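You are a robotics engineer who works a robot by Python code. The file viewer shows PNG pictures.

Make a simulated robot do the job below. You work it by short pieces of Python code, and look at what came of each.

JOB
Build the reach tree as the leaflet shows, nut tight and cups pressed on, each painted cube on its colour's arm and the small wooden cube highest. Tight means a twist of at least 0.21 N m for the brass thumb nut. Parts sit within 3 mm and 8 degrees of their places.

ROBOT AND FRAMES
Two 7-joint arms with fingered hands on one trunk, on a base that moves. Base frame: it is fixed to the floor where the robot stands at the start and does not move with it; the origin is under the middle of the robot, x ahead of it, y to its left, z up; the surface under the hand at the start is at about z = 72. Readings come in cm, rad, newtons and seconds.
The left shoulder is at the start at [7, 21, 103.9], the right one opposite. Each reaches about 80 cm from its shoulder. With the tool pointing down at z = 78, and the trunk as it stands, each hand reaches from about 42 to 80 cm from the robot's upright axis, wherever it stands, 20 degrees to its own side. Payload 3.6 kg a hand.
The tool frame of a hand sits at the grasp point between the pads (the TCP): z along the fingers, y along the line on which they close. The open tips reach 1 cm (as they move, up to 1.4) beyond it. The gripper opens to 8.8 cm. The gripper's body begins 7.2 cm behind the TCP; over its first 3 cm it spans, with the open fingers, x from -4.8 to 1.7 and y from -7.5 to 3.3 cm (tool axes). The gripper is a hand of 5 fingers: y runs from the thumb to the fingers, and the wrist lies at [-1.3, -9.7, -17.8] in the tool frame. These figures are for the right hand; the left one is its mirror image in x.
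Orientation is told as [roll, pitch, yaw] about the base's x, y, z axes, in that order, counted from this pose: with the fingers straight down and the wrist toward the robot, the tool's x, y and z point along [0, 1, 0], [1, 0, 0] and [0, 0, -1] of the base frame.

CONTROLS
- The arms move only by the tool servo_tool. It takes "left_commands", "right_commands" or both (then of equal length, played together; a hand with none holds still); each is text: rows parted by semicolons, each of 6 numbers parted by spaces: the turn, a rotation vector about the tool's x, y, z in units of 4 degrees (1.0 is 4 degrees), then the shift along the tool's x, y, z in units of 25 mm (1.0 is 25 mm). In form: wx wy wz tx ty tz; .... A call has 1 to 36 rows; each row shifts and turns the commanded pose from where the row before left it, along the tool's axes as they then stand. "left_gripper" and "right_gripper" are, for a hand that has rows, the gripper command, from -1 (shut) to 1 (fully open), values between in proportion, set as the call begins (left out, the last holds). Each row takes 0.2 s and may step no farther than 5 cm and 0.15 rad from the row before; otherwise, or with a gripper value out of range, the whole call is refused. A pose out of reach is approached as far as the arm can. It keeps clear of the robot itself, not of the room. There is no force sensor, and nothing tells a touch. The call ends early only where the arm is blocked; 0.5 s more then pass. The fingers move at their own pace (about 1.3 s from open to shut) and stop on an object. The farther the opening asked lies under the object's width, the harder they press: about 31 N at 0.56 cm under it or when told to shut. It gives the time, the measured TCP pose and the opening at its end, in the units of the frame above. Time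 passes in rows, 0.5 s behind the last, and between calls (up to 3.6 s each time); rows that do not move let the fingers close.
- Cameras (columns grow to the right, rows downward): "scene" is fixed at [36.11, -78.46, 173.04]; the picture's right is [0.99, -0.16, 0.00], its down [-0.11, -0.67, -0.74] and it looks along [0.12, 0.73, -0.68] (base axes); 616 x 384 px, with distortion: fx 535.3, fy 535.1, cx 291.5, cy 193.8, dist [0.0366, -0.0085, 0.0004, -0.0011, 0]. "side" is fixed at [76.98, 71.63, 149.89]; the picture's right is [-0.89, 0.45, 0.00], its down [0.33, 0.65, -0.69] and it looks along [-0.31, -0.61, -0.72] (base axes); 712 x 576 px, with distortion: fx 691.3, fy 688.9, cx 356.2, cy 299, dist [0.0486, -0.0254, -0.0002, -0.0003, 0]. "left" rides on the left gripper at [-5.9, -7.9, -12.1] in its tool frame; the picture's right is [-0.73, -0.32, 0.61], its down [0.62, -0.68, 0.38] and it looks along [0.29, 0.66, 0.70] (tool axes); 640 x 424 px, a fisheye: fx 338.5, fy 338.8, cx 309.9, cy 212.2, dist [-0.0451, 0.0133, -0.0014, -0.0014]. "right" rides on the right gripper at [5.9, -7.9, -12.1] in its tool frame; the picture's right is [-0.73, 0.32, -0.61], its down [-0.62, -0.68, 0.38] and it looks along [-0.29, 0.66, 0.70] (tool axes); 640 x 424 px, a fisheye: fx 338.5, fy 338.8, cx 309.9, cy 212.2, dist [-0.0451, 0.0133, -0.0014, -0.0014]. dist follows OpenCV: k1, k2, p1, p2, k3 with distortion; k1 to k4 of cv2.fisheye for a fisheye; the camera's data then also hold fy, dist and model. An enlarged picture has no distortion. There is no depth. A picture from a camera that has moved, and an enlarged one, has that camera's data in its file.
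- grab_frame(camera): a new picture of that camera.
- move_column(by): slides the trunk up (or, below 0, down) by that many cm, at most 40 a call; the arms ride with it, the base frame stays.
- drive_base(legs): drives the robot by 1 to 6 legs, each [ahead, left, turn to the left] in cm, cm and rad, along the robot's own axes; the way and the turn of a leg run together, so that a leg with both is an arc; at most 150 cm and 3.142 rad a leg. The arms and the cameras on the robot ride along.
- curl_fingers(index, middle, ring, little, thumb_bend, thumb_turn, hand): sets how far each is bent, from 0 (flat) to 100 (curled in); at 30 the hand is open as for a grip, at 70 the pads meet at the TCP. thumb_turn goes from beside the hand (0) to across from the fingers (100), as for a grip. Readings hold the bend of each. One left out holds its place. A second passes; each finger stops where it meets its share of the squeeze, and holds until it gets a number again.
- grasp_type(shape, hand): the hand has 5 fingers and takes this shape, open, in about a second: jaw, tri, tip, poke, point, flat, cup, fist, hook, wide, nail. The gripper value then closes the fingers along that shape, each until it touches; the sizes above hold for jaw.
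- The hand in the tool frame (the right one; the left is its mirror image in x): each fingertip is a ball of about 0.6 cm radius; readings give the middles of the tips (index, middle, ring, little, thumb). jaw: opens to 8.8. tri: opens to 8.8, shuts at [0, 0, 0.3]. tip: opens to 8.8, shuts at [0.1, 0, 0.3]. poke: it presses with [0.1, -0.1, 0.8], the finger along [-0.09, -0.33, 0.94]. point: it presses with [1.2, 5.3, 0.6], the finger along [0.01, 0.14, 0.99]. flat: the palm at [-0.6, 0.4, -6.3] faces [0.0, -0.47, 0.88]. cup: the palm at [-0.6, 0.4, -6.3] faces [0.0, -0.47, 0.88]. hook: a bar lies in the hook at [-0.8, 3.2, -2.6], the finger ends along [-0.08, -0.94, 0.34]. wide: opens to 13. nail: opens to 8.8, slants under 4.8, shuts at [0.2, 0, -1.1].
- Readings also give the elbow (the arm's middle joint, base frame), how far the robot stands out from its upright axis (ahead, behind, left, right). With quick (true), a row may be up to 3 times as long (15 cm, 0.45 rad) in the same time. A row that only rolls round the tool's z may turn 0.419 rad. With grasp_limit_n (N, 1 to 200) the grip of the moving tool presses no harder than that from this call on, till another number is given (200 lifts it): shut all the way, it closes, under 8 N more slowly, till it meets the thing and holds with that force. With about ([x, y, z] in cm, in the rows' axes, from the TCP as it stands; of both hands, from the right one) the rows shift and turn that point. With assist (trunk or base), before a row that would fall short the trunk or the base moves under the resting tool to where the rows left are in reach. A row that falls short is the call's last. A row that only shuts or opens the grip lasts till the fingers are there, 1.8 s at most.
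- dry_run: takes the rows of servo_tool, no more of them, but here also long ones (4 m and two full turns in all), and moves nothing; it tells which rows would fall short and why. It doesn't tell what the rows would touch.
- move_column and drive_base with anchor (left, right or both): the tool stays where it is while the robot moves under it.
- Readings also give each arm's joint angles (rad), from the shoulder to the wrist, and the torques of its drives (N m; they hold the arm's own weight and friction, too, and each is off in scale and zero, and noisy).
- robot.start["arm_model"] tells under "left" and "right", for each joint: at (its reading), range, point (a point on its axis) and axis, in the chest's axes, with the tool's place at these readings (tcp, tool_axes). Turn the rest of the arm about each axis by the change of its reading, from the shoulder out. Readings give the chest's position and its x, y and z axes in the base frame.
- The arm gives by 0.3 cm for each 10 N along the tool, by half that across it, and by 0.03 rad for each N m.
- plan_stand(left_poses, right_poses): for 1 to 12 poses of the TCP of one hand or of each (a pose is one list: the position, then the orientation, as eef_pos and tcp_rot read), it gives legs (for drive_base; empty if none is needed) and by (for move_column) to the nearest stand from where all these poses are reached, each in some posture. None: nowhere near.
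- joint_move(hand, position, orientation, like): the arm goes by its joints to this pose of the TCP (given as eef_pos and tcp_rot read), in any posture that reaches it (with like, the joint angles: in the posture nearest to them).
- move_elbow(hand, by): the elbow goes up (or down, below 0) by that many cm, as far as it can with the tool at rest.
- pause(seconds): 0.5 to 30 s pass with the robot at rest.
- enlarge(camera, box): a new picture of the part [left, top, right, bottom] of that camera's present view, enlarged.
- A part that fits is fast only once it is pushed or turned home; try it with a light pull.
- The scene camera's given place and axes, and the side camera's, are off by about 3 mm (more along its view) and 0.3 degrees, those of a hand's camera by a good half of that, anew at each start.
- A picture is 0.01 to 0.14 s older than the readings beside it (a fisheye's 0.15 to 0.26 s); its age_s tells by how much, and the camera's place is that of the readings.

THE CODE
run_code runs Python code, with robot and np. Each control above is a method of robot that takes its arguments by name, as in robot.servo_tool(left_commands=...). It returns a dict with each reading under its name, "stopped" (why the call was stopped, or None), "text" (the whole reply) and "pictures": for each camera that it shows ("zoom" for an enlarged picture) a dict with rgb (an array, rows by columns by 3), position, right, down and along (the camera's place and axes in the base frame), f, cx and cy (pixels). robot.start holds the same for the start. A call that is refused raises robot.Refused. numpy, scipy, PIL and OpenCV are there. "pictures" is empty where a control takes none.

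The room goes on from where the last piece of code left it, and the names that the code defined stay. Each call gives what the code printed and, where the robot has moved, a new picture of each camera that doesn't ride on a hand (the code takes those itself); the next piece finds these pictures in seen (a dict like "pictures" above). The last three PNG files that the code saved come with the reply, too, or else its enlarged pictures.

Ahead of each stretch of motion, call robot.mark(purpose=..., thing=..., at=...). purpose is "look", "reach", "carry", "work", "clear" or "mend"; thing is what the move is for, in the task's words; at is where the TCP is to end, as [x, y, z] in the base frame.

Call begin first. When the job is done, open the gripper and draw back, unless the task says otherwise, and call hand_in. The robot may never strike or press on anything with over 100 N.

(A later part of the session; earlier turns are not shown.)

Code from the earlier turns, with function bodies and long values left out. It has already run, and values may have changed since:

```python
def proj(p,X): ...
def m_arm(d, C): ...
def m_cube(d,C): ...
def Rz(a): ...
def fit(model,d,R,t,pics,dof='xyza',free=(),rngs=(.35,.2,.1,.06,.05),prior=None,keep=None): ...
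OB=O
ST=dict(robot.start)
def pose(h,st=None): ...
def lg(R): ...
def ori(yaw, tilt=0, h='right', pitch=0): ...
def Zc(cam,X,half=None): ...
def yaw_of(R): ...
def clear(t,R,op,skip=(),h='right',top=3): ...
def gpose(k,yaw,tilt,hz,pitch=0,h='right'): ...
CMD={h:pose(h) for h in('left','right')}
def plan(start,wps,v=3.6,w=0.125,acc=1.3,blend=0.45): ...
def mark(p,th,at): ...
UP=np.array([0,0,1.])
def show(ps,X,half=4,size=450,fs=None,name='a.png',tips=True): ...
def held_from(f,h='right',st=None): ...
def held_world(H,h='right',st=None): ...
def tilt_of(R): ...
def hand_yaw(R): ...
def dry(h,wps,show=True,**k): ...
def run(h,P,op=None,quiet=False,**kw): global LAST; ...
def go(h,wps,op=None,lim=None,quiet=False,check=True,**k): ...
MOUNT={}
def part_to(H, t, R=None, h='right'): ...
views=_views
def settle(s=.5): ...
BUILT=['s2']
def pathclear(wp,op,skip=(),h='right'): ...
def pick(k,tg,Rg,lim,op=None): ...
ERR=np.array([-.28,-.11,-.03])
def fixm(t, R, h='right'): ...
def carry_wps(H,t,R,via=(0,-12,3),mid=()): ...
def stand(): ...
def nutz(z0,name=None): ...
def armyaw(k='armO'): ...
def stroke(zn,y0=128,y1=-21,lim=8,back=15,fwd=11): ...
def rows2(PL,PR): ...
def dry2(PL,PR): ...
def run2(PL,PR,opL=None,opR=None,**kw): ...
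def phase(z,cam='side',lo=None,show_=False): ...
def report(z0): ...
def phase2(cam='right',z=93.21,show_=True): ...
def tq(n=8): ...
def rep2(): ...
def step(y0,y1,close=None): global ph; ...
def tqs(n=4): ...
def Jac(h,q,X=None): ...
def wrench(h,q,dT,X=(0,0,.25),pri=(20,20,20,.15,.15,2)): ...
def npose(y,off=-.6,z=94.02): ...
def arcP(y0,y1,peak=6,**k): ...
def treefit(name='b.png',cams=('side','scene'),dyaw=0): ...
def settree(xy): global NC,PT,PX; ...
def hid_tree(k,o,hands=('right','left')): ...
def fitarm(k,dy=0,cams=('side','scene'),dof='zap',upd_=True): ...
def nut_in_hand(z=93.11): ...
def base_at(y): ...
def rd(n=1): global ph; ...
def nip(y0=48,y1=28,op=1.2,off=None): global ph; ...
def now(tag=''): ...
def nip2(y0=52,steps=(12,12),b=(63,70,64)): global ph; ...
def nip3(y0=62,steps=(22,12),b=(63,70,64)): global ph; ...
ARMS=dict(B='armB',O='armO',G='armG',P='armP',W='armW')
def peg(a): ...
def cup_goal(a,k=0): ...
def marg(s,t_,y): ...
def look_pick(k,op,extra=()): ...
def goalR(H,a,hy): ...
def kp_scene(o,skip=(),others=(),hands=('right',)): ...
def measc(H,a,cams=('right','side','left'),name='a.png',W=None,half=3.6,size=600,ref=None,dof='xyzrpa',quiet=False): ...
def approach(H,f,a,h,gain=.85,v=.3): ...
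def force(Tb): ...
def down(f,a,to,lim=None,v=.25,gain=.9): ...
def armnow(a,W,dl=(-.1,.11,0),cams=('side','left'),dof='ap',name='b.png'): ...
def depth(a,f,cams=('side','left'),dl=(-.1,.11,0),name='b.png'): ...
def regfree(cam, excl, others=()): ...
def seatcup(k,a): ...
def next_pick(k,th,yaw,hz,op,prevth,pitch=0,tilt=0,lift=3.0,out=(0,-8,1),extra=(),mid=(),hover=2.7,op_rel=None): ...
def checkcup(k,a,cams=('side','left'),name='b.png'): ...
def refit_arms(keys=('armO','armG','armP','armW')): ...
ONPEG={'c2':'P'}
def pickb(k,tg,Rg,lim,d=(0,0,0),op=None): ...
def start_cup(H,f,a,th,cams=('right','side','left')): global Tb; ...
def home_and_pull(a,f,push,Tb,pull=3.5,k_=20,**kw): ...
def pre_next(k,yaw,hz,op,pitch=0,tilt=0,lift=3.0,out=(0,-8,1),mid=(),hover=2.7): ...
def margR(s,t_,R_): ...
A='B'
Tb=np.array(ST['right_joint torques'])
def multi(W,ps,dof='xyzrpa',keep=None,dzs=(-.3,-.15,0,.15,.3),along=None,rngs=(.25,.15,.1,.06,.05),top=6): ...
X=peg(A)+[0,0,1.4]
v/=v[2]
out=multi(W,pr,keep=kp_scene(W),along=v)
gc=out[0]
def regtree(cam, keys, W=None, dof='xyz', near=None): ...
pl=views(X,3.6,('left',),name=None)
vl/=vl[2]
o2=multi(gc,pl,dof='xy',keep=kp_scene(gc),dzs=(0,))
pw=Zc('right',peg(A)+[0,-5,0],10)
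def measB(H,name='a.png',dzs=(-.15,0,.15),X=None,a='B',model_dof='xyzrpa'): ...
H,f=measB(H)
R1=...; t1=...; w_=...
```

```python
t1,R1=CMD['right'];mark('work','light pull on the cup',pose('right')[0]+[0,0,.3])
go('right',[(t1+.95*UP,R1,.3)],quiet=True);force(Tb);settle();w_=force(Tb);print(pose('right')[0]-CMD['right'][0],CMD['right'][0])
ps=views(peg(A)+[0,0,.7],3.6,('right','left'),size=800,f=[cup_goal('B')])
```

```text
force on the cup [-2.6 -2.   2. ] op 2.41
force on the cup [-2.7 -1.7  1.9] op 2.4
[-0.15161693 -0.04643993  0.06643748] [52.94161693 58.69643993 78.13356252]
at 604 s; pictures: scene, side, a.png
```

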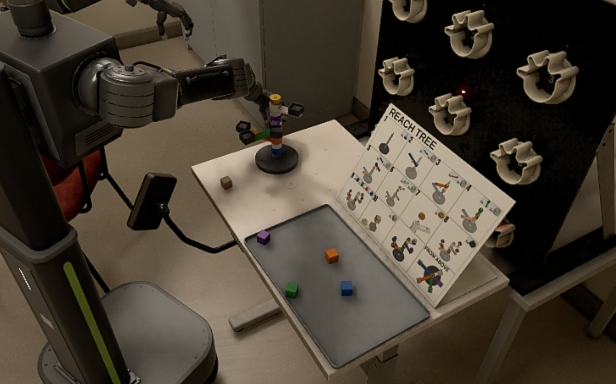

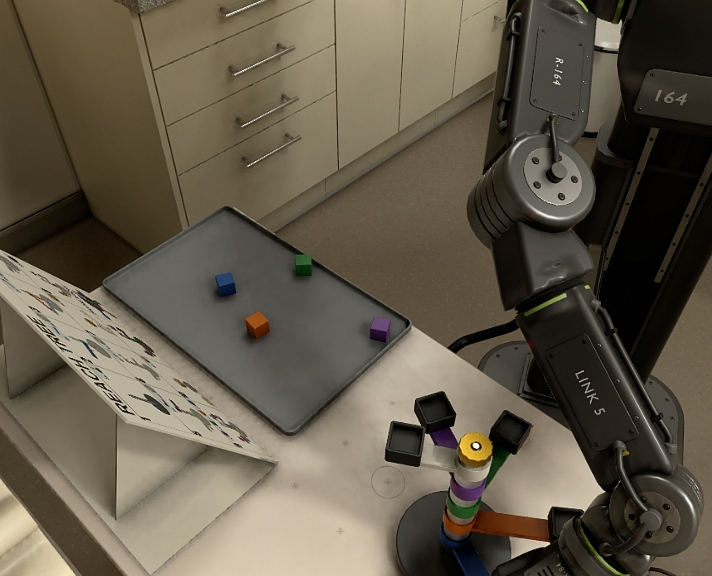

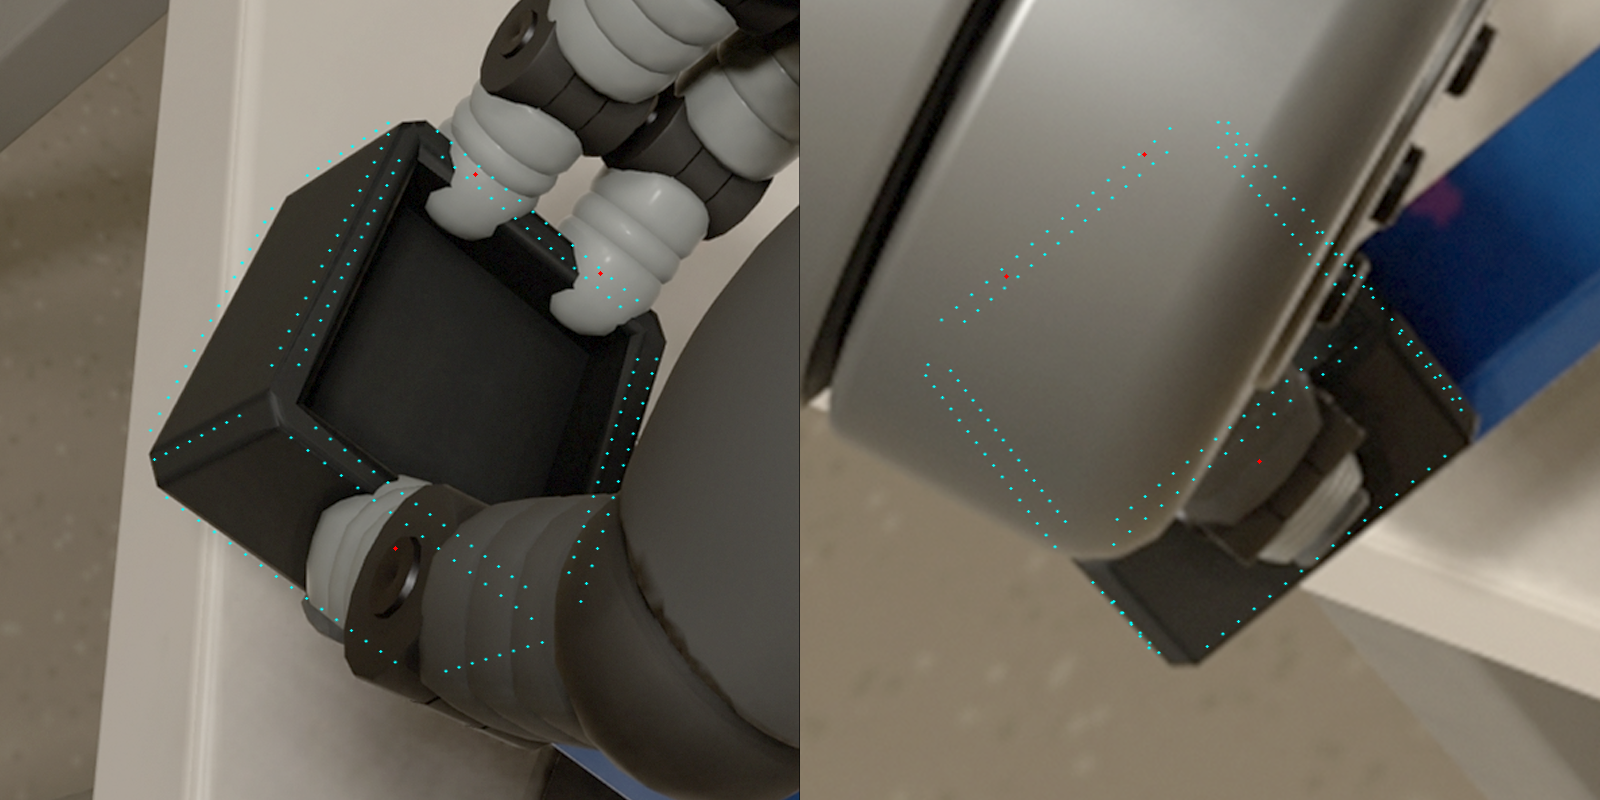

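```python
t1,R1=CMD['right']
go('right',[(t1+.2*UP,R1,.3)],quiet=True);force(Tb);w_=force(Tb);print(pose('right')[0]-CMD['right'][0],CMD['right'][0])
ps=views(peg(A)+[0,0,.7],3.6,('right','left'),size=800,f=[cup_goal('B')])
```

```text
force on the cup [-3.3 -2.7  5.7] op 2.38
force on the cup [-3.3 -2.7  5.7] op 2.38
[-0.31161693 -0.06643993 -0.06356252] [52.94161693 58.69643993 78.33356252]
at 605 s; pictures: scene, side, a.png
```

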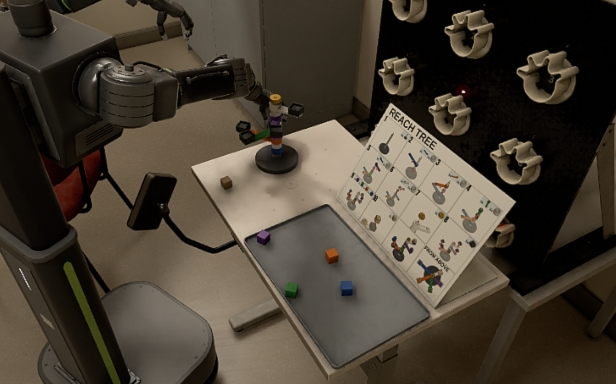

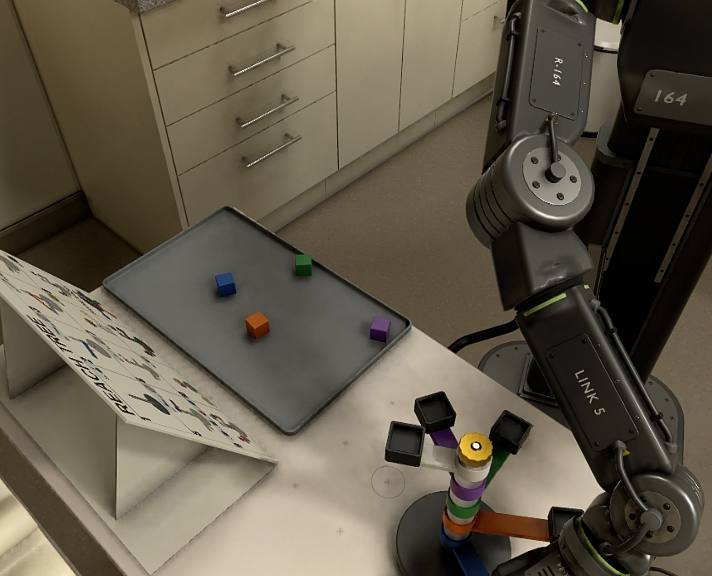

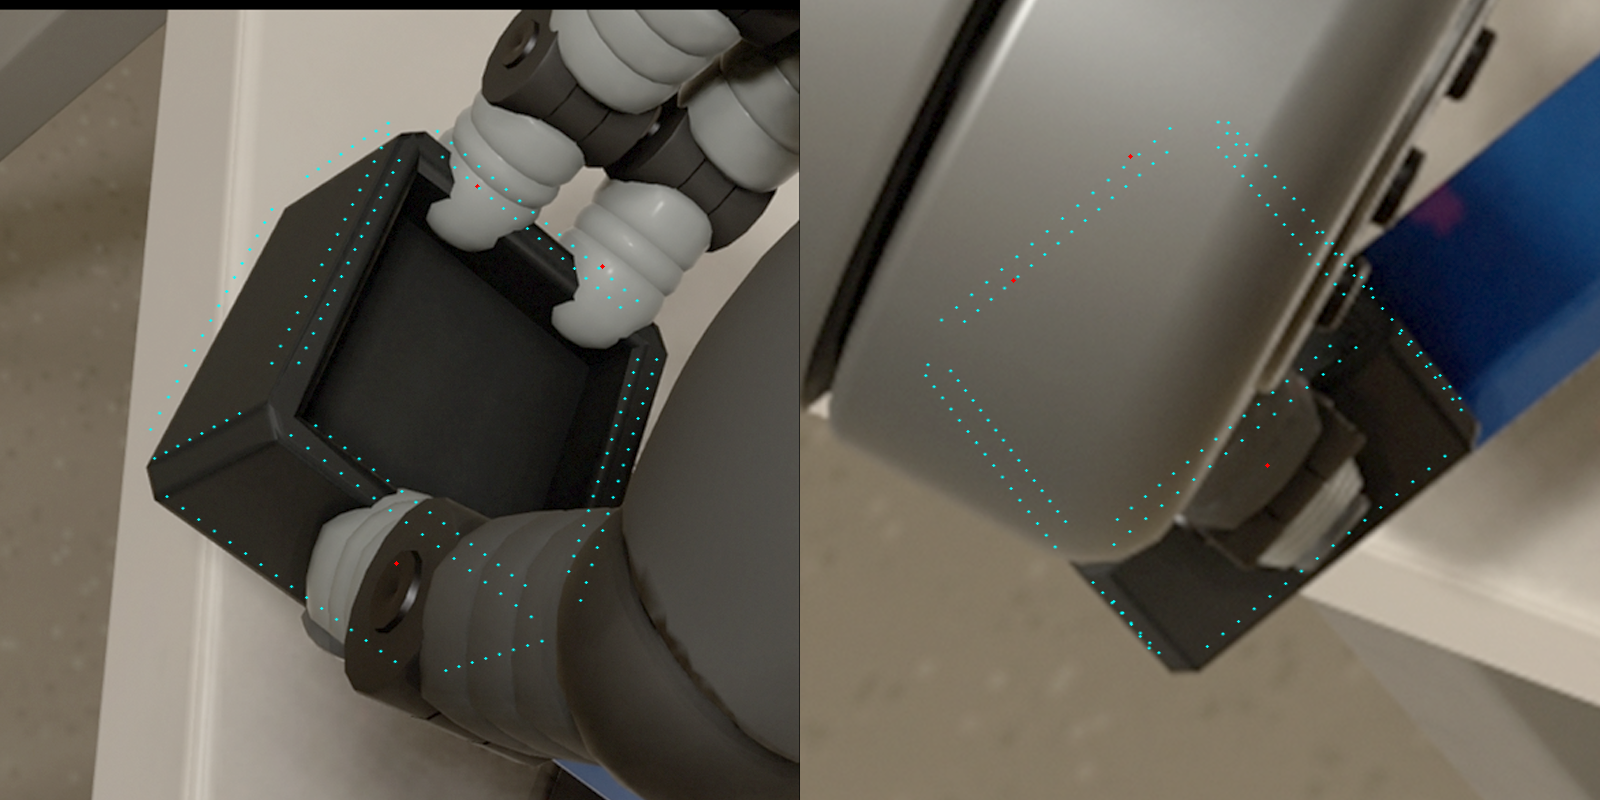

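```python
seatcup('c1','B');ONPEG['c1']='B'
CUP={a:c for c,a in ONPEG.items()};print(CUP)
s1=stand()
for a,ys in (('P',(-7,83,173)),('G',(25,115,-65)),('O',(55,145,-35)),('B',(-4,86)),('W',(50.5,140.5,-39.5))):
    for y in ys:
        t_=peg(a)+[0,0,1.0+1.8+.22];print(a,y,clear(t_,ori(y,0),3.5),round(float(margR(s1,t_,ori(y,0))),2))
for k,ys in (('cubeP',(47,137)),('cubeG',(-24.5,65.5)),('cubeO',(12.7,102.7)),('cubeB',(-6.4,83.6)),('cubeW',(25,115))):
    for y in ys: print(k,y,clear(*gpose(k,y,0,1.8),3.6,[k],top=2),round(float(margR(s1,*gpose(k,y,0,1.8))),2),round(float(margR(s1,*gpose(k,y,0,8))),2))
pre_next('cubeP',47,1.8,3.6,lift=5,out=(-7,-2,5.5),mid=[(np.array([40.5,46,91.]),ori(35,0)),(np.array([42,32,89.]),ori(50,0))])
```

```text
{'P': 'c2', 'W': 'c3', 'G': 'c5', 'O': 'c4', 'B': 'c1'}
P -7 [('c2', 0.44), ('c3', 1.75), ('armP', 2.14)] 0.11
P 83 [('c2', 0.44), ('c3', 1.27), ('nut', 1.43)] 0.53
P 173 [('c2', 0.44), ('armP', 2.14), ('nut', 2.21)] 0.18
G 25 [('c5', 0.44), ('armG', 2.12), ('c2', 2.49)] 0.18
G 115 [('c5', 0.44), ('armG', 2.14), ('nut', 3.15)] 0.63
G -65 [('c5', 0.44), ('armG', 2.14), ('c2', 3.03)] -0.03
O 55 [('c4', 0.44), ('armO', 2.14), ('armW', 4.54)] 0.5
O 145 [('nut', 0.38), ('c4', 0.44), ('armW', 0.85)] 0.53
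O -35 [('c4', 0.44), ('armO', 2.12), ('c5', 4.04)] 0.08
B -4 [('c1', 0.44), ('armB', 2.14), ('armP', 6.06)] 0.29
B 86 [('nut', -1.84), ('post', -1.11), ('armW', -0.3)] 0.78
W 50.5 [('c3', 0.44), ('armW', 2.14), ('nut', 4.04)] 0.56
W 140.5 [('c3', 0.44), ('nut', 1.03), ('armW', 2.12)] 0.27
W -39.5 [('c3', 0.44), ('nut', 1.55), ('armW', 2.14)] 0.05
cubeP 47 [('rim', 0.69), ('cubeO', 12.02)] 0.34 0.15
cubeP 137 [('rim', 0.3), ('cubeG', 11.7)] 0.69 0.35
cubeG -24.5 [('rim', 0.55), ('cubeB', 7.26)] 0.31 0.2
cubeG 65.5 [('rim', 0.52), ('cubeB', 7.31)] 0.31 0.22
cubeO 12.7 [('cubeB', 5.58), ('rim', 5.84)] 0.53 0.44
cubeO 102.7 [('cubeB', 4.96), ('rim', 6.82)] 0.46 0.39
cubeB -6.4 [('cubeG', 7.21), ('cubeO', 7.61)] 0.51 0.39
cubeB 83.6 [('cubeO', 4.88), ('rim', 8.81)] 0.43 0.28
cubeW 25 [('armG', 3.9), ('c5', 4.01)] 0.04 0.02
cubeW 115 [('c5', 2.46), ('armG', 2.7)] 0.62 0.45
24 [([53.0, 59.0, 79.0], ('c1', 0.32)), ([53.0, 59.0, 81.0], ('c1', 1.46)), ([53.0, 59.0, 82.0], ('c1', 2.81)), ([52.0, 59.0, 84.0], ('c1', 4.48)), ([50.0, 58.0, 85.0], ('armW', 5.04)), ([48.0, 57.0, 88.0], ('nut', 5.02)), ([45.0, 55.0, 89.0], ('nut', 4.89)), ([44.0, 53.0, 90.0], ('nut', 4.38)), ([43.0, 51.0, 90.0], ('nut', 4.28)), ([42.0, 49.0, 90.0], ('armW', 4.58)), ([41.0, 47.0, 91.0], ('armW', 4.65)), ([41.0, 44.0, 91.0], ('c5', 3.77)), ([41.0, 40.0, 90.0], ('c5', 3.39)), ([41.0, 37.0, 90.0], ('c5', 3.06)), ([42.0, 33.0, 89.0], ('c2', 3.86)), ([42.0, 30.0, 88.0], ('c2', 5.05)), ([43.0, 27.0, 87.0], ('c2', 7.49)), ([43.0, 23.0, 86.0], ('c2', 10.46)), ([43.0, 20.0, 84.0], ('cubeP', 9.13)), ([44.0, 17.0, 83.0], ('cubeP', 7.31)), ([44.0, 15.0, 81.0], ('cubeP', 5.53)), ([44.0, 14.0, 79.0], ('cubeP', 3.76)), ([44.0, 14.0, 78.0], ('cubeP', 2.37)), ([44.0, 14.0, 77.0], ('cubeP', 1.64))]
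True
at 605 s; pictures: scene, side
```

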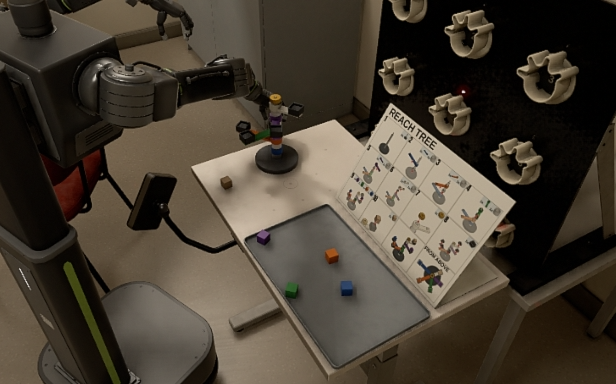

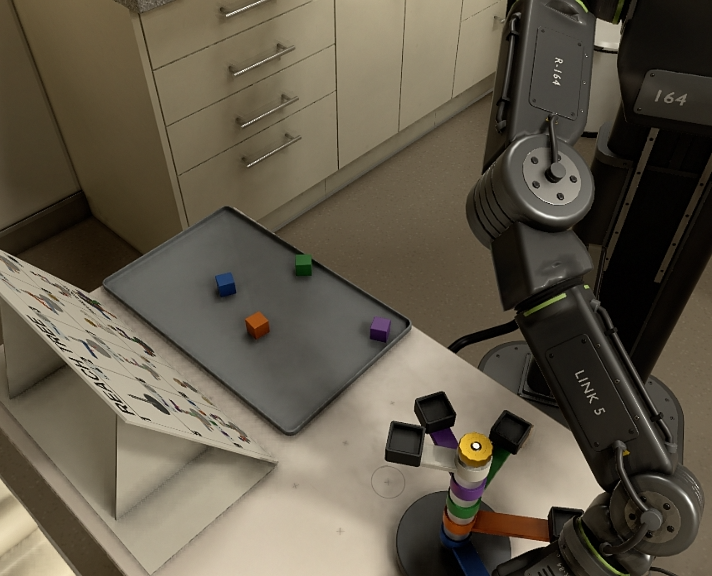

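```python
def next_pick(k,th,yaw,hz,op,prevth,pitch=0,tilt=0,lift=3.0,out=(0,-8,1),extra=(),mid=(),hover=2.7,high=7.5):
    tg,Rg=gpose(k,yaw,tilt,hz,pitch);tc,Rc=fixm(tg,Rg);t,R=CMD['right']
    wp=[(t+lift*UP,R,1.4),(t+lift*UP+out,R)]+list(mid)+[(tc+high*UP,Rc),(tc+hover*UP,Rc,1.5)]
    pathclear(wp,op,[]);assert dry('right',wp+[(tc,Rc)])
    mark('clear',prevth,t+lift*UP);run('right',[CMD['right']],op,quiet=True);print('opened',ST['right_opening'],ST['right_fingertips'])
    assert ST['right_opening']>op-.35
    mark('reach',th,tg);go('right',wp);settle();print((pose('right')[0]-tg).round(2),'elbow',ST['right_elbow']);look_pick(k,op,extra)
    return tg,Rg
print(clear(*gpose('cubeP',47,0,1.8),4.3,['cubeP']))
tg,Rg=next_pick('cubeP','purple cube',46.9,1.8,4.3,'cup on the blue arm',lift=5,out=(-7,-2,5.5),mid=[(np.array([40.5,46,91.]),ori(35,0)),(np.array([42,32,89.]),ori(50,0))])
BUILT.remove('c1');f1=checkcup('c1','B',cams=('left','scene'));BUILT.append('c1')
```

```text
[('rim', 0.59), ('cubeO', 12.02), ('cubeG', 13.23)]
least room [('c1', 0.39), ('c1', 1.5), ('cubeP', 1.81)]
opened 4.22 [[0.77, 2.7, 0.35], [-0.81, 2.66, 0.35], [-2.18, -0.6, -4.67], [-3.08, -0.64, -5.47], [-0.01, -2.85, 0.2]]
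right t=611.9 [44.27 14.45 77.29] err [0.08 0.04 0.12] [-0.06  0.19  0.38] open 4.23 q [1.216, 1.623, -2.351, 2.246, -0.36, -0.623, 1.78] chest z 119.81
[0.37 0.16 2.86] elbow [41.0, -12.34, 117.54]
right [-0.12 -0.14  0.  ] 0.3 0.005 [106]
side [-0.01 -0.01  0.  ] 0.2 0.01 [86, 109]
reg left [-0.08 -0.04] 0.014 [57, 122];  
off peg [ 0.082 -0.075] above bar -0.0 tilt [-1.    0.84] yaw err -0.9 mad 0.015 [172, 68] | moved in hand [ 0.08 -0.08 -0.  ] [-0.8 -1.  -0.9]
at 612 s; pictures: scene, side, a.png, b.png
```

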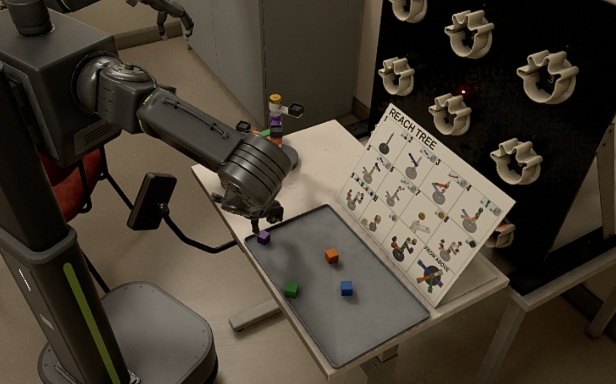

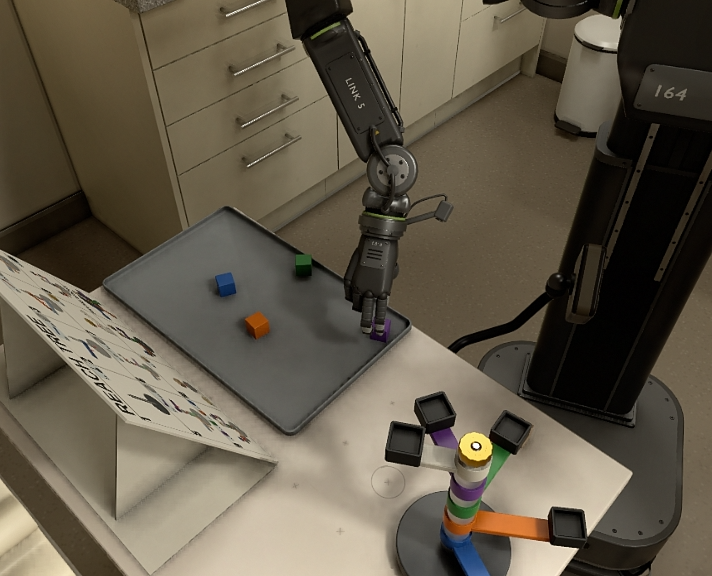

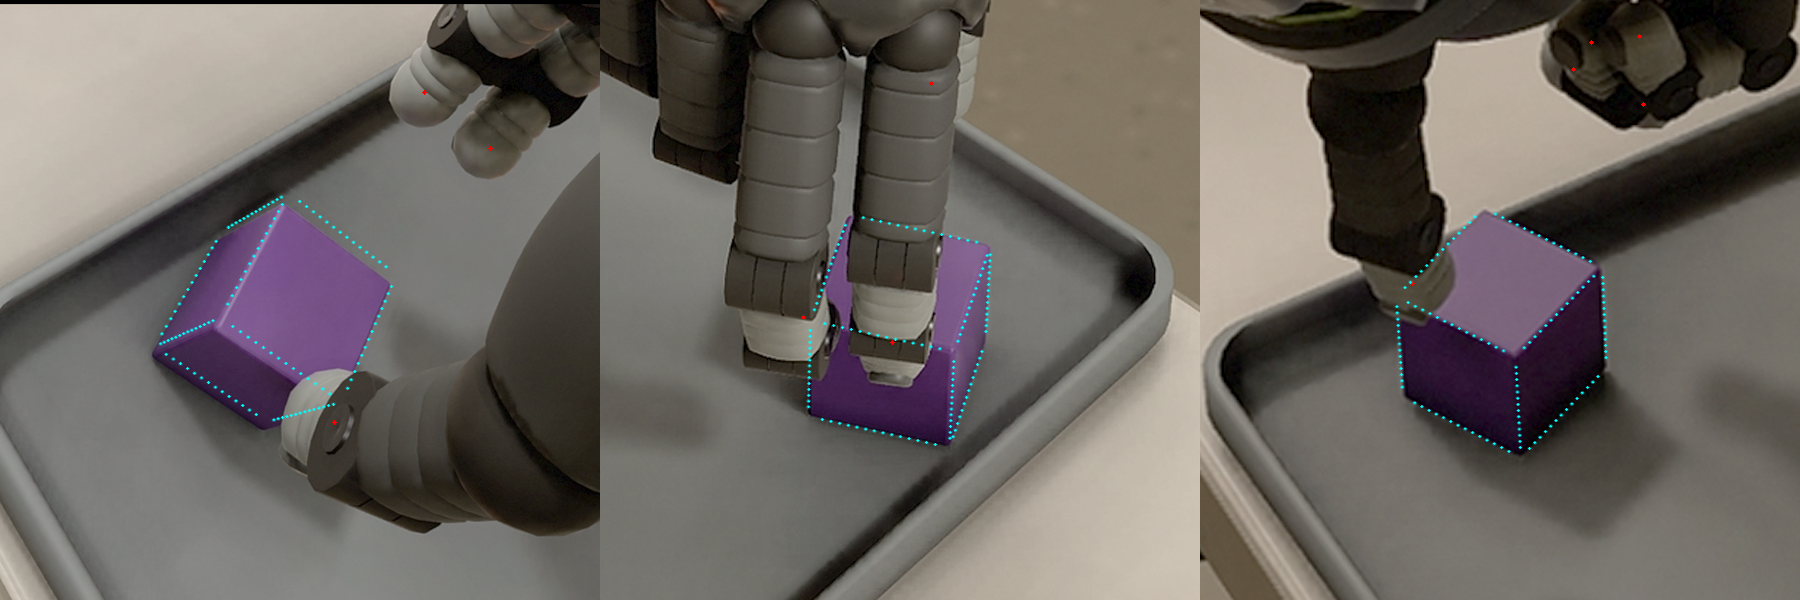

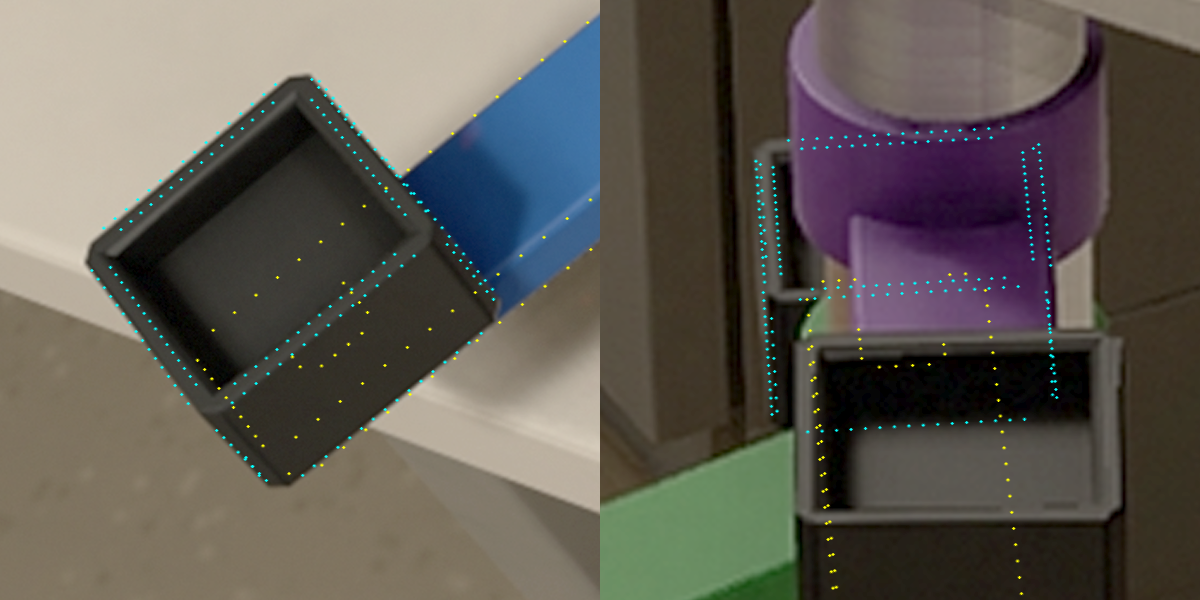

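```python
mark('reach','purple cube',tg);H=pick('cubeP',tg+[-.08,-.1,0],Rg,8)
def inhand(H,dof='xya',cams=('right','side','scene'),name='a.png'):
    W=held_world(H);ps=views(W['t']+[0,0,1.2],3.5,cams=cams,name=None);v=ps[0]['position']-W['t'];v/=v[2]
    g=multi(W,ps[:1],dof,keep=kp_scene(W),along=v,dzs=(0,) if 'z' not in dof else (-.15,0,.15))[0]
    print('in hand',(g['t']-W['t']).round(2),np.degrees(lg(g['R']@W['R'].T)).round(1),round(g['mad'],4),g['n'],'H',held_from(g)['t'].round(2))
    if name: show(ps,W['t']+[0,0,1.2],3.5,600,[g],name)
    return held_from(g)
H_=inhand(H,'xyzrpa',name=None);H=inhand(H)
A='P';Rg_=goalR(H,A,83)
wp=carry_wps(H,peg(A)+[0,0,2.5],Rg_,via=(-1,-7,2.5),mid=[(np.array([47,23,89.]),ori(68,0))])
P=plan(CMD['right'],wp)
print(len(P),[ (np.round(t_,0).tolist(),clear(t_+ERR,R_,2.4,top=1)[0]) for t_,R_ in P]);print(dry('right',wp+[(wp[-1][0]-1.6*UP,wp[-1][1])]))
```

```text
at grasp [-0.19 -0.09  0.18]
right t=615.5 [43.62 14.15 74.6 ] err [-0.11  0.    0.29] [0.05 0.39 0.52] open 2.05 q [1.159, 1.52, -2.391, 2.173, -0.511, -0.675, 1.969] chest z 119.81
  tips [[0.71, 1.52, 0.3], [-0.66, 1.55, 0.26], [-2.12, -0.63, -5.02], [-3.13, -0.58, -5.59], [0.03, -1.84, 0.21]] [62.0, 62.0, 98.0, 99.0, 59.0, 100.0]
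in hand [-1.06 -0.46  1.06] [-1.4  0.6 -0.7] 0.0026 [77] H [ 0.35 -0.75  1.12]
in hand [-0.2  -0.05  0.  ] [-0.   0.   4.6] 0.0084 [75] H [-0.01  0.13  2.18]
14 [([44.0, 14.0, 75.0], ('rim', 1.46)), ([44.0, 14.0, 77.0], ('rim', 2.78)), ([44.0, 14.0, 79.0], ('rim', 4.87)), ([44.0, 15.0, 82.0], ('rim', 7.84)), ([45.0, 18.0, 84.0], ('rim', 10.1)), ([46.0, 20.0, 87.0], ('rim', 12.49)), ([47.0, 23.0, 89.0], ('c2', 10.2)), ([48.0, 26.0, 91.0], ('c2', 8.05)), ([49.0, 28.0, 93.0], ('c2', 6.21)), ([50.0, 31.0, 94.0], ('c2', 5.19)), ([51.0, 35.0, 95.0], ('c2', 4.15)), ([51.0, 38.0, 94.0], ('c3', 2.7)), ([51.0, 38.0, 93.0], ('c3', 1.84)), ([51.0, 38.0, 92.0], ('c3', 1.69))]
True
at 615 s; pictures: scene, side, a.png
```

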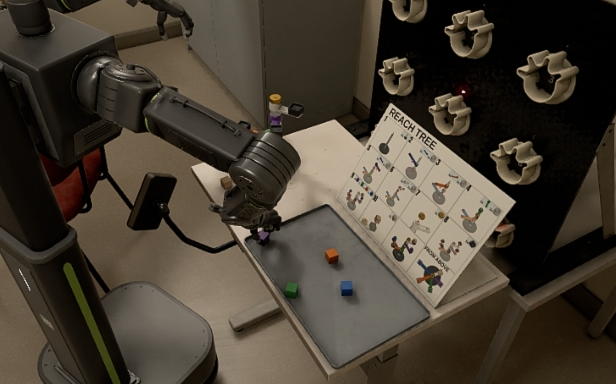

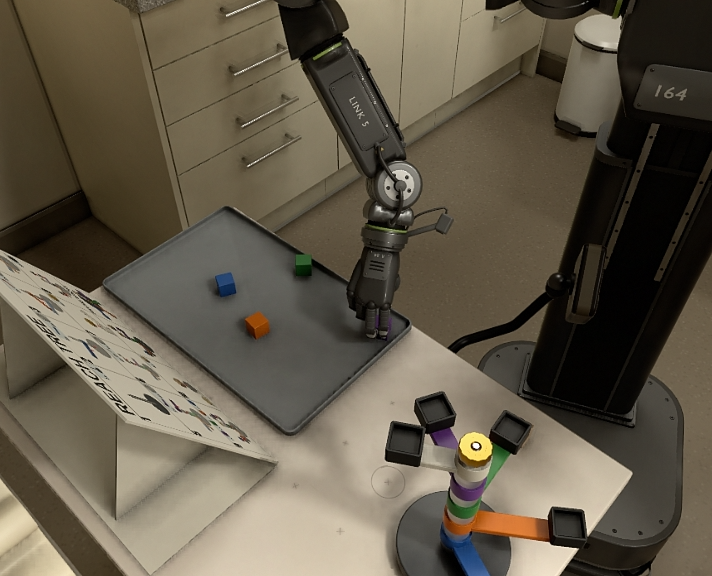

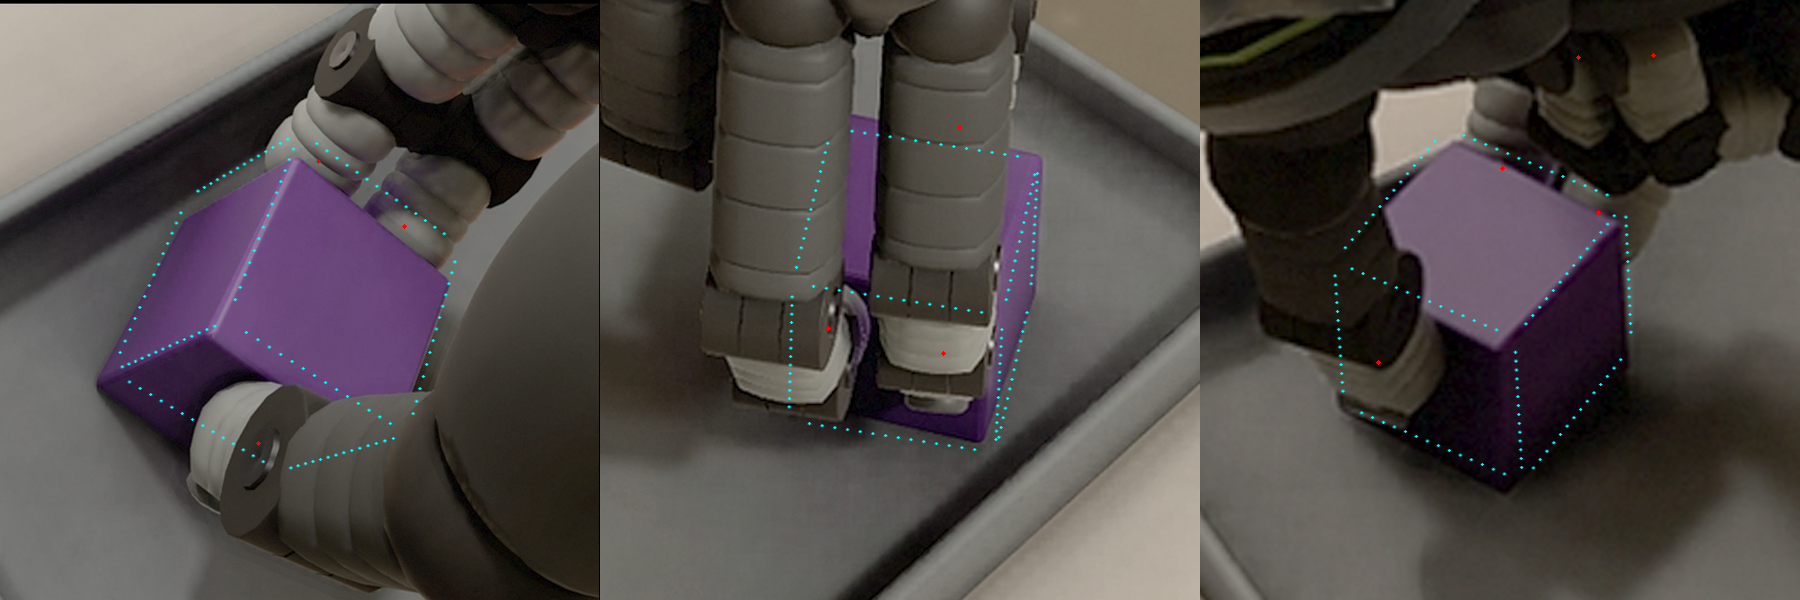

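```python
def inhand(H,dof='xya',cams=('right','side','scene'),name='a.png',centre=True):
    if centre:
        T_=np.array(ST['right_fingertips']);yc=((T_[0,1]+T_[1,1])/2+T_[4,1])/2
        c=H['t']+H['R']@[0,0,1.8];H=dict(H,t=H['t']+[0,yc+.05-c[1],0])
    W=held_world(H);ps=views(W['t']+[0,0,1.2],3.5,cams=cams,name=None);v=ps[0]['position']-W['t'];v/=v[2]
    out=[g for g in multi(W,ps[:1],dof,keep=kp_scene(W),along=v,dzs=(0,) if 'z' not in dof else (-.15,0,.15)) if np.linalg.norm(g['t']-W['t'])<.5]
    g=out[0]
    print('in hand',(g['t']-W['t']).round(2),np.degrees(lg(g['R']@W['R'].T)).round(1),round(g['mad'],4),g['n'],'H',held_from(g)['t'].round(2))
    if name: show(ps,W['t']+[0,0,1.2],3.5,600,[g],name)
    return held_from(g)
H0=held_from(dict(model=m_cube,d=OB['cubeP']['d'],t=np.array([43.91,14.3,72.42]),R=Rz(-43.1)))
H_=inhand(H0,'xyzrpa',name=None);H=inhand(H0)
```

```text
in hand [-0.09 -0.01 -0.19] [-0.8  2.8 -0.7] 0.0053 [88] H [-0.06 -0.17  2.37]
in hand [-0.2  -0.03  0.  ] [ 0.  -0.  -0.7] 0.0063 [91] H [ 0.   -0.26  2.18]
at 615 s; pictures: a.png
```

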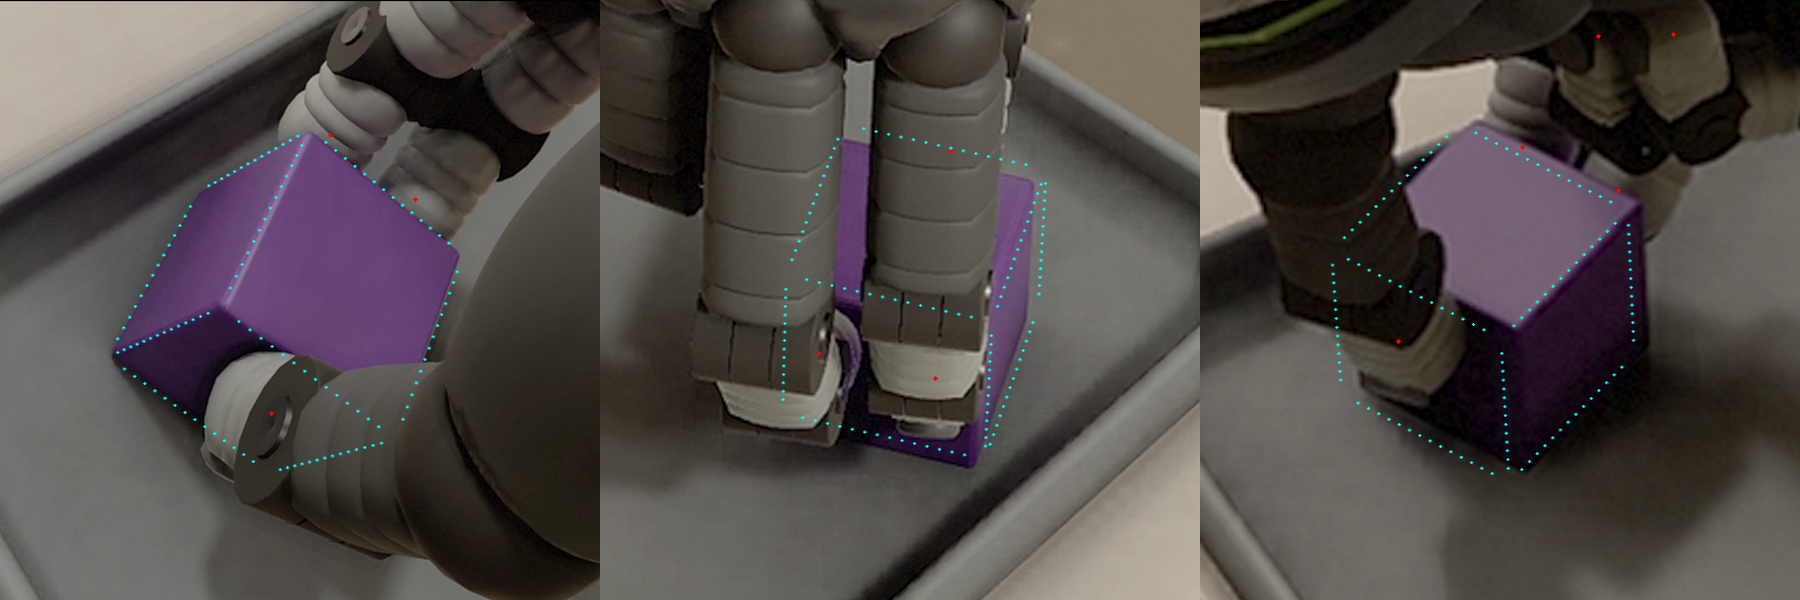

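```python
H=dict(H,t=np.array([-.03,-.21,2.25]))
def measq(H,a,cams=('right','side','left','scene'),name='a.png',dof='xyza',W=None):
    W=W or held_world(H);k=CUP[a];o=OB[k];X=peg(a)+[0,0,2.4];ps=[];msg=''
    for p in views(X,3.6,cams,name=None):
        gs=[fit(o['model'],o['d'],o['R'],o['t']+[dx,dy,0],[p],'xy',rngs=(.25,.15,.1,.06,.05),keep=kp_scene(o,[k],[W])) for dx,dy in((0,0),(.15,0),(-.15,0),(0,.15),(0,-.15))]
        g=min(gs,key=lambda g:g['mad']/max(1,sum(g['n'])));d=g['t']-o['t']
        msg+=f"{p['cam']} {d[:2].round(2)} {g['mad']:.3f} {g['n']}; "
        if p['cam'] in MOUNT: p=dict(p,position=p['position']-d)
        ps.append(p)
    out=multi(W,ps,dof,keep=kp_scene(W),dzs=(-.15,.15),rngs=(.3,.2,.12,.08,.05));f=out[0]
    e=f['t']-peg(a);dy=(yaw_of(f['R'])-yaw_of(o['R'])+45)%90-45
    print(msg,'\noff cup',e[:2].round(2),'above cup bottom',e[2].round(2),'tilt',tilt_of(f['R']),'yaw err',round(dy,1),'mad',round(f['mad'],3),f['n'],'| moved in hand',(f['t']-W['t']).round(2))
    if name: show(ps,X,3.6,int(1800/max(3,len(ps))),[f,o],name)
    return held_from(f),f,ps
Rg_=goalR(H,A,83)
wp=carry_wps(H,peg(A)+[0,0,2.4],Rg_,via=(-1,-7,2.5),mid=[(np.array([47,23,89.]),ori(68,0))]);pathclear(wp,2.4)
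mark('carry','purple cube',peg(A)+[0,0,3.2]);go('right',wp);settle();H,f,ps=measq(H,A)
```

```text
least room [('rim', 1.5), ('nut', 1.58), ('c3', 1.67)]
right t=619.6 [51.07 38.69 92.66] err [-0.07 -0.07  0.25] [ 0.18 -0.03 -0.01] open 2.05 q [1.203, 1.178, -1.422, 1.995, 1.25, -0.81, 0.18] chest z 119.5
right [ 0.02 -0.09] 0.011 [113]; side [ 0.   -0.02] 0.011 [79]; left [-0.12 -0.02] 0.009 [124]; scene [0.07 0.2 ] 0.015 [63];  
off cup [0.21 0.26] above cup bottom 2.56 tilt [-0.42 -0.12] yaw err -0.9 mad 0.01 [93, 28, 101, 52] | moved in hand [-0.    0.1  -0.07]
at 620 s; pictures: scene, side, a.png
```

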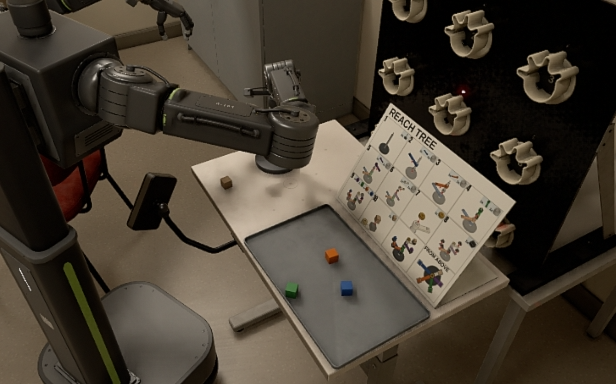

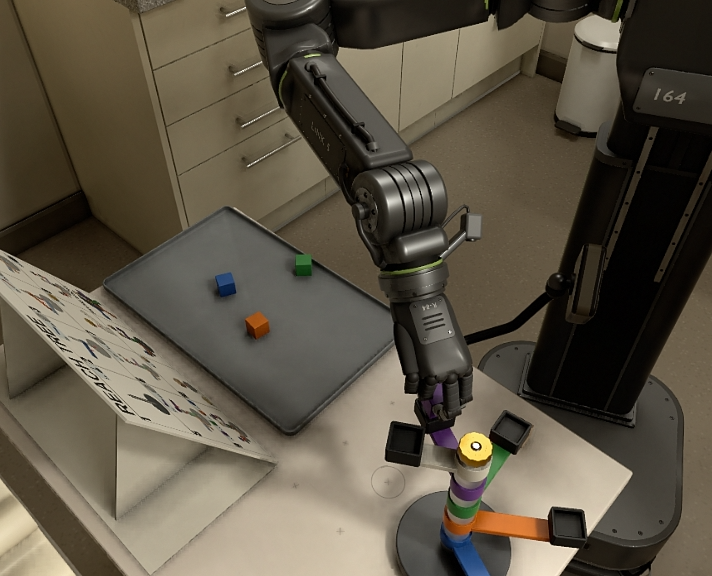

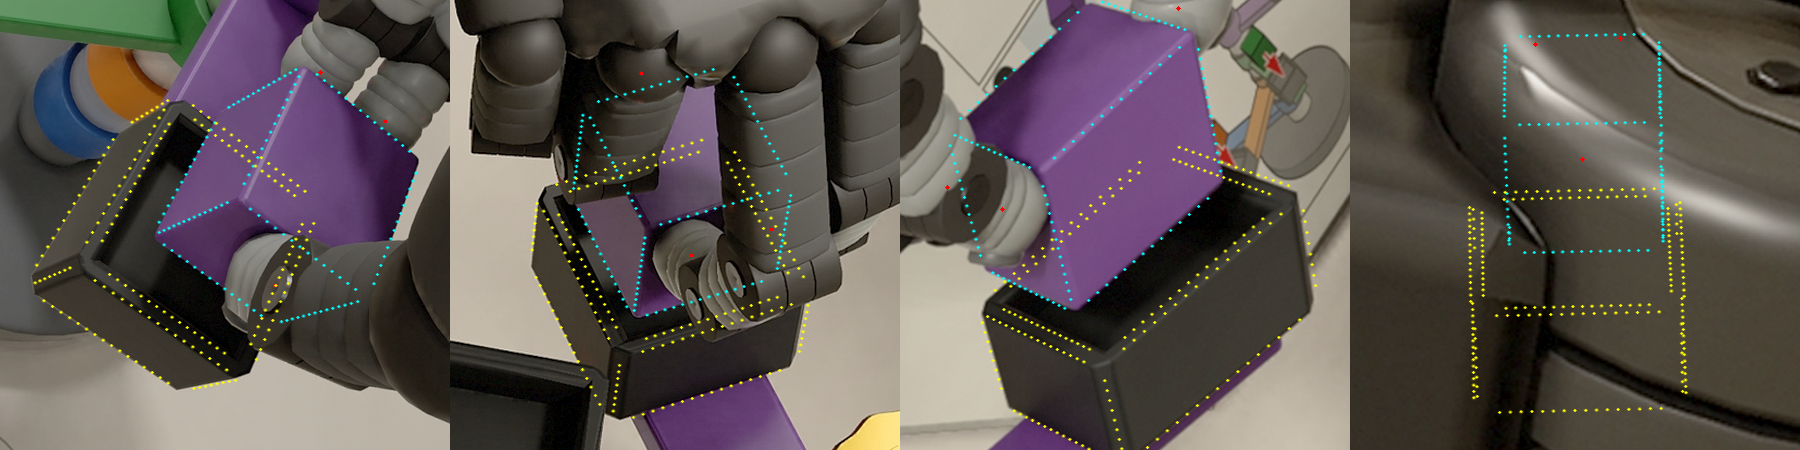

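```python
H,f,ps=measq(H,A,cams=('right','side','left'),name=None)
def lower_cube(H,f,a,th,hgt=1.02,gain=.9):
    global Tb
    Tb=np.array(ST['right_joint torques']);e=f['t']-peg(a);Rg_=goalR(H,a,hand_yaw(pose('right')[1]))
    t1,R1=part_to(H,peg(a)+[*((1-gain)*e[:2]),hgt],Rg_)
    mark('carry',th,t1+pose('right')[0]-CMD['right'][0])
    go('right',[(t1+(2.1-hgt)*UP,R1,.3),(t1+(1.8-hgt)*UP,R1,.3),(t1,R1,.35)],quiet=True);force(Tb)
lower_cube(H,f,A,'purple cube');H,f,ps=measq(H,A,cams=('right','side','left'))
```

```text
right [ 0.04 -0.09] 0.012 [114]; side [ 0.   -0.02] 0.011 [81]; left [-0.12 -0.02] 0.008 [122];  
off cup [0.2  0.27] above cup bottom 2.56 tilt [-0.42 -0.12] yaw err -1.1 mad 0.009 [92, 29, 93] | moved in hand [-0.01  0.   -0.  ]
force on the cup [-0.9 -2.  -1. ] op 2.05
right [-0.04 -0.19] 0.013 [91]; side [ 0.03 -0.02] 0.008 [48]; left [-0.11 -0.03] 0.007 [104];  
off cup [ 0.05 -0.08] above cup bottom 1.22 tilt [-0.08  0.36] yaw err -0.2 mad 0.007 [64, 13, 61] | moved in hand [0.06 0.09 0.04]
at 622 s; pictures: scene, side, a.png
```

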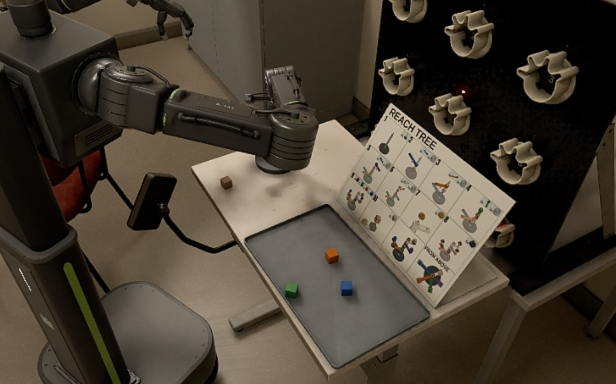

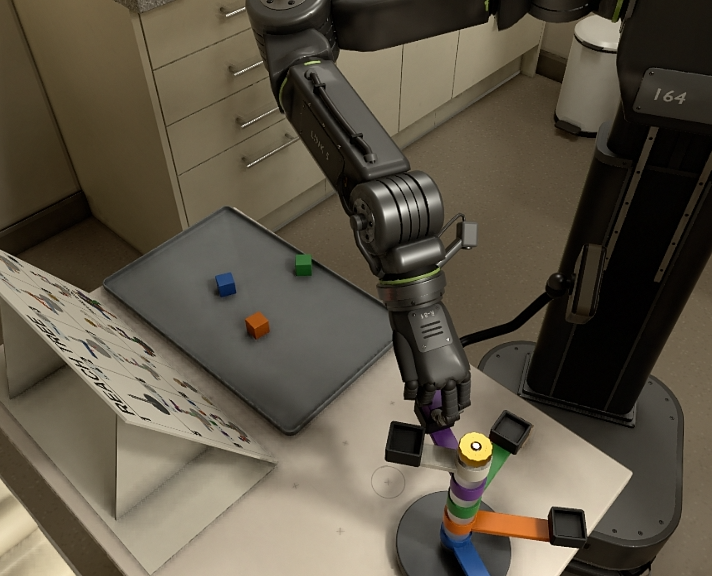

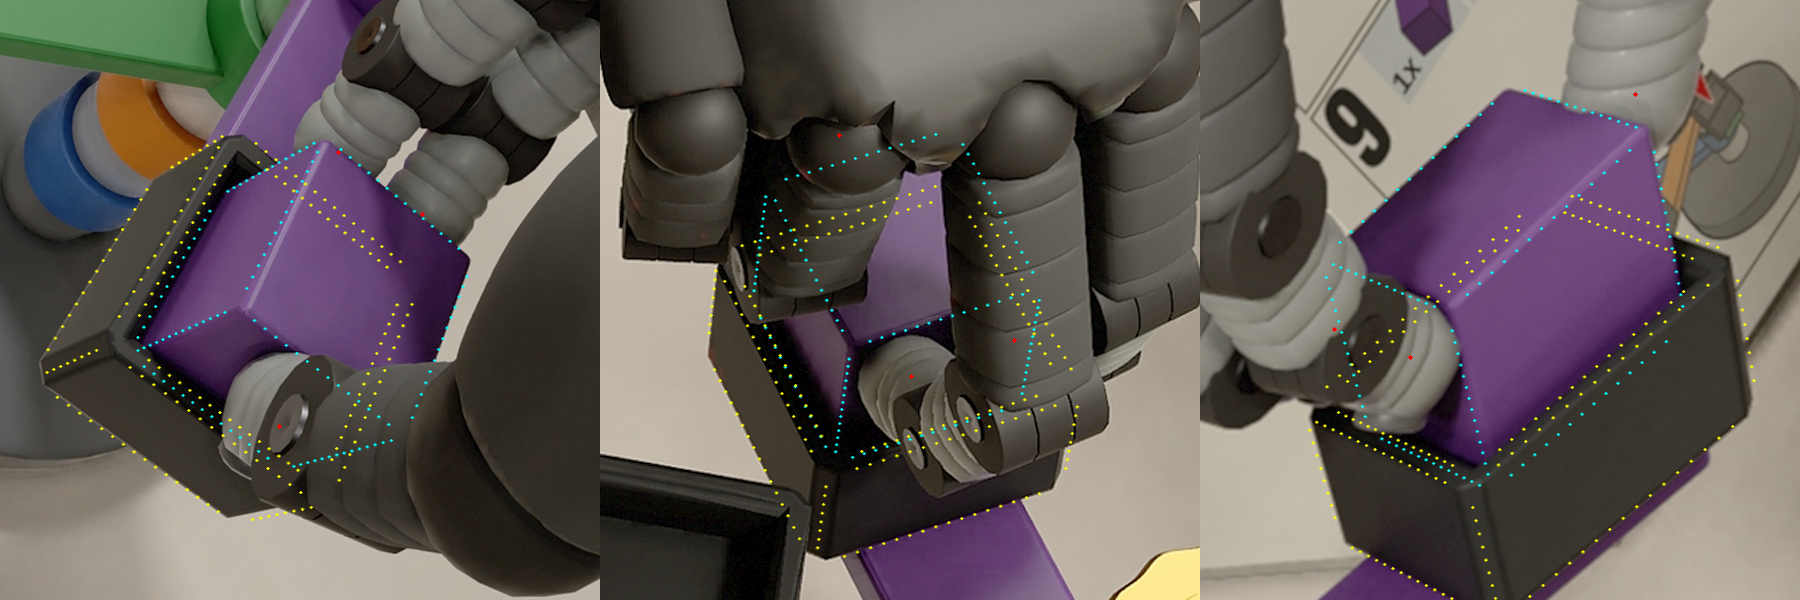

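```python
from PIL import Image,ImageDraw
ims=[]
for cam,k in (('side','c4'),('left','c1'),('side','c5')):
    o=OB[k];p=Zc(cam,o['t']+[0,0,1.2],2.8);rgb=(255*np.clip(p['rgb']/255*2.5,0,1)**.8).astype('uint8');im=Image.fromarray(rgb);sc=600/im.size[0];im=im.resize((600,int(im.size[1]*sc)));dr=ImageDraw.Draw(im)
    g=fit(o['model'],o['d'],o['R'],o['t'],[p],'xya',rngs=(.25,.15,.1,.06,.05),keep=kp_scene(o,[k]))
    for z,col in ((.8,'red'),(1.0,'yellow'),(1.2,'cyan'),(1.89,'lime')):
        h=1.4 if z<1.8 else 1.5
        C=np.array([[h,h,z],[-h,h,z],[-h,-h,z],[h,-h,z],[h,h,z]])
        for i in range(4):
            for s in np.linspace(0,1,7):
                uv=proj(p,g['t']+g['R']@(C[i]*(1-s)+C[i+1]*s))*sc;dr.ellipse([uv[0]-1.5,uv[1]-1.5,uv[0]+1.5,uv[1]+1.5],fill=col)
    ims.append(im)
Wd=Image.new('RGB',(1800,620))
for i,im in enumerate(ims): Wd.paste(im,(600*i,0))
Wd.save('a.png')
```

```text
at 622 s; pictures: a.png
```

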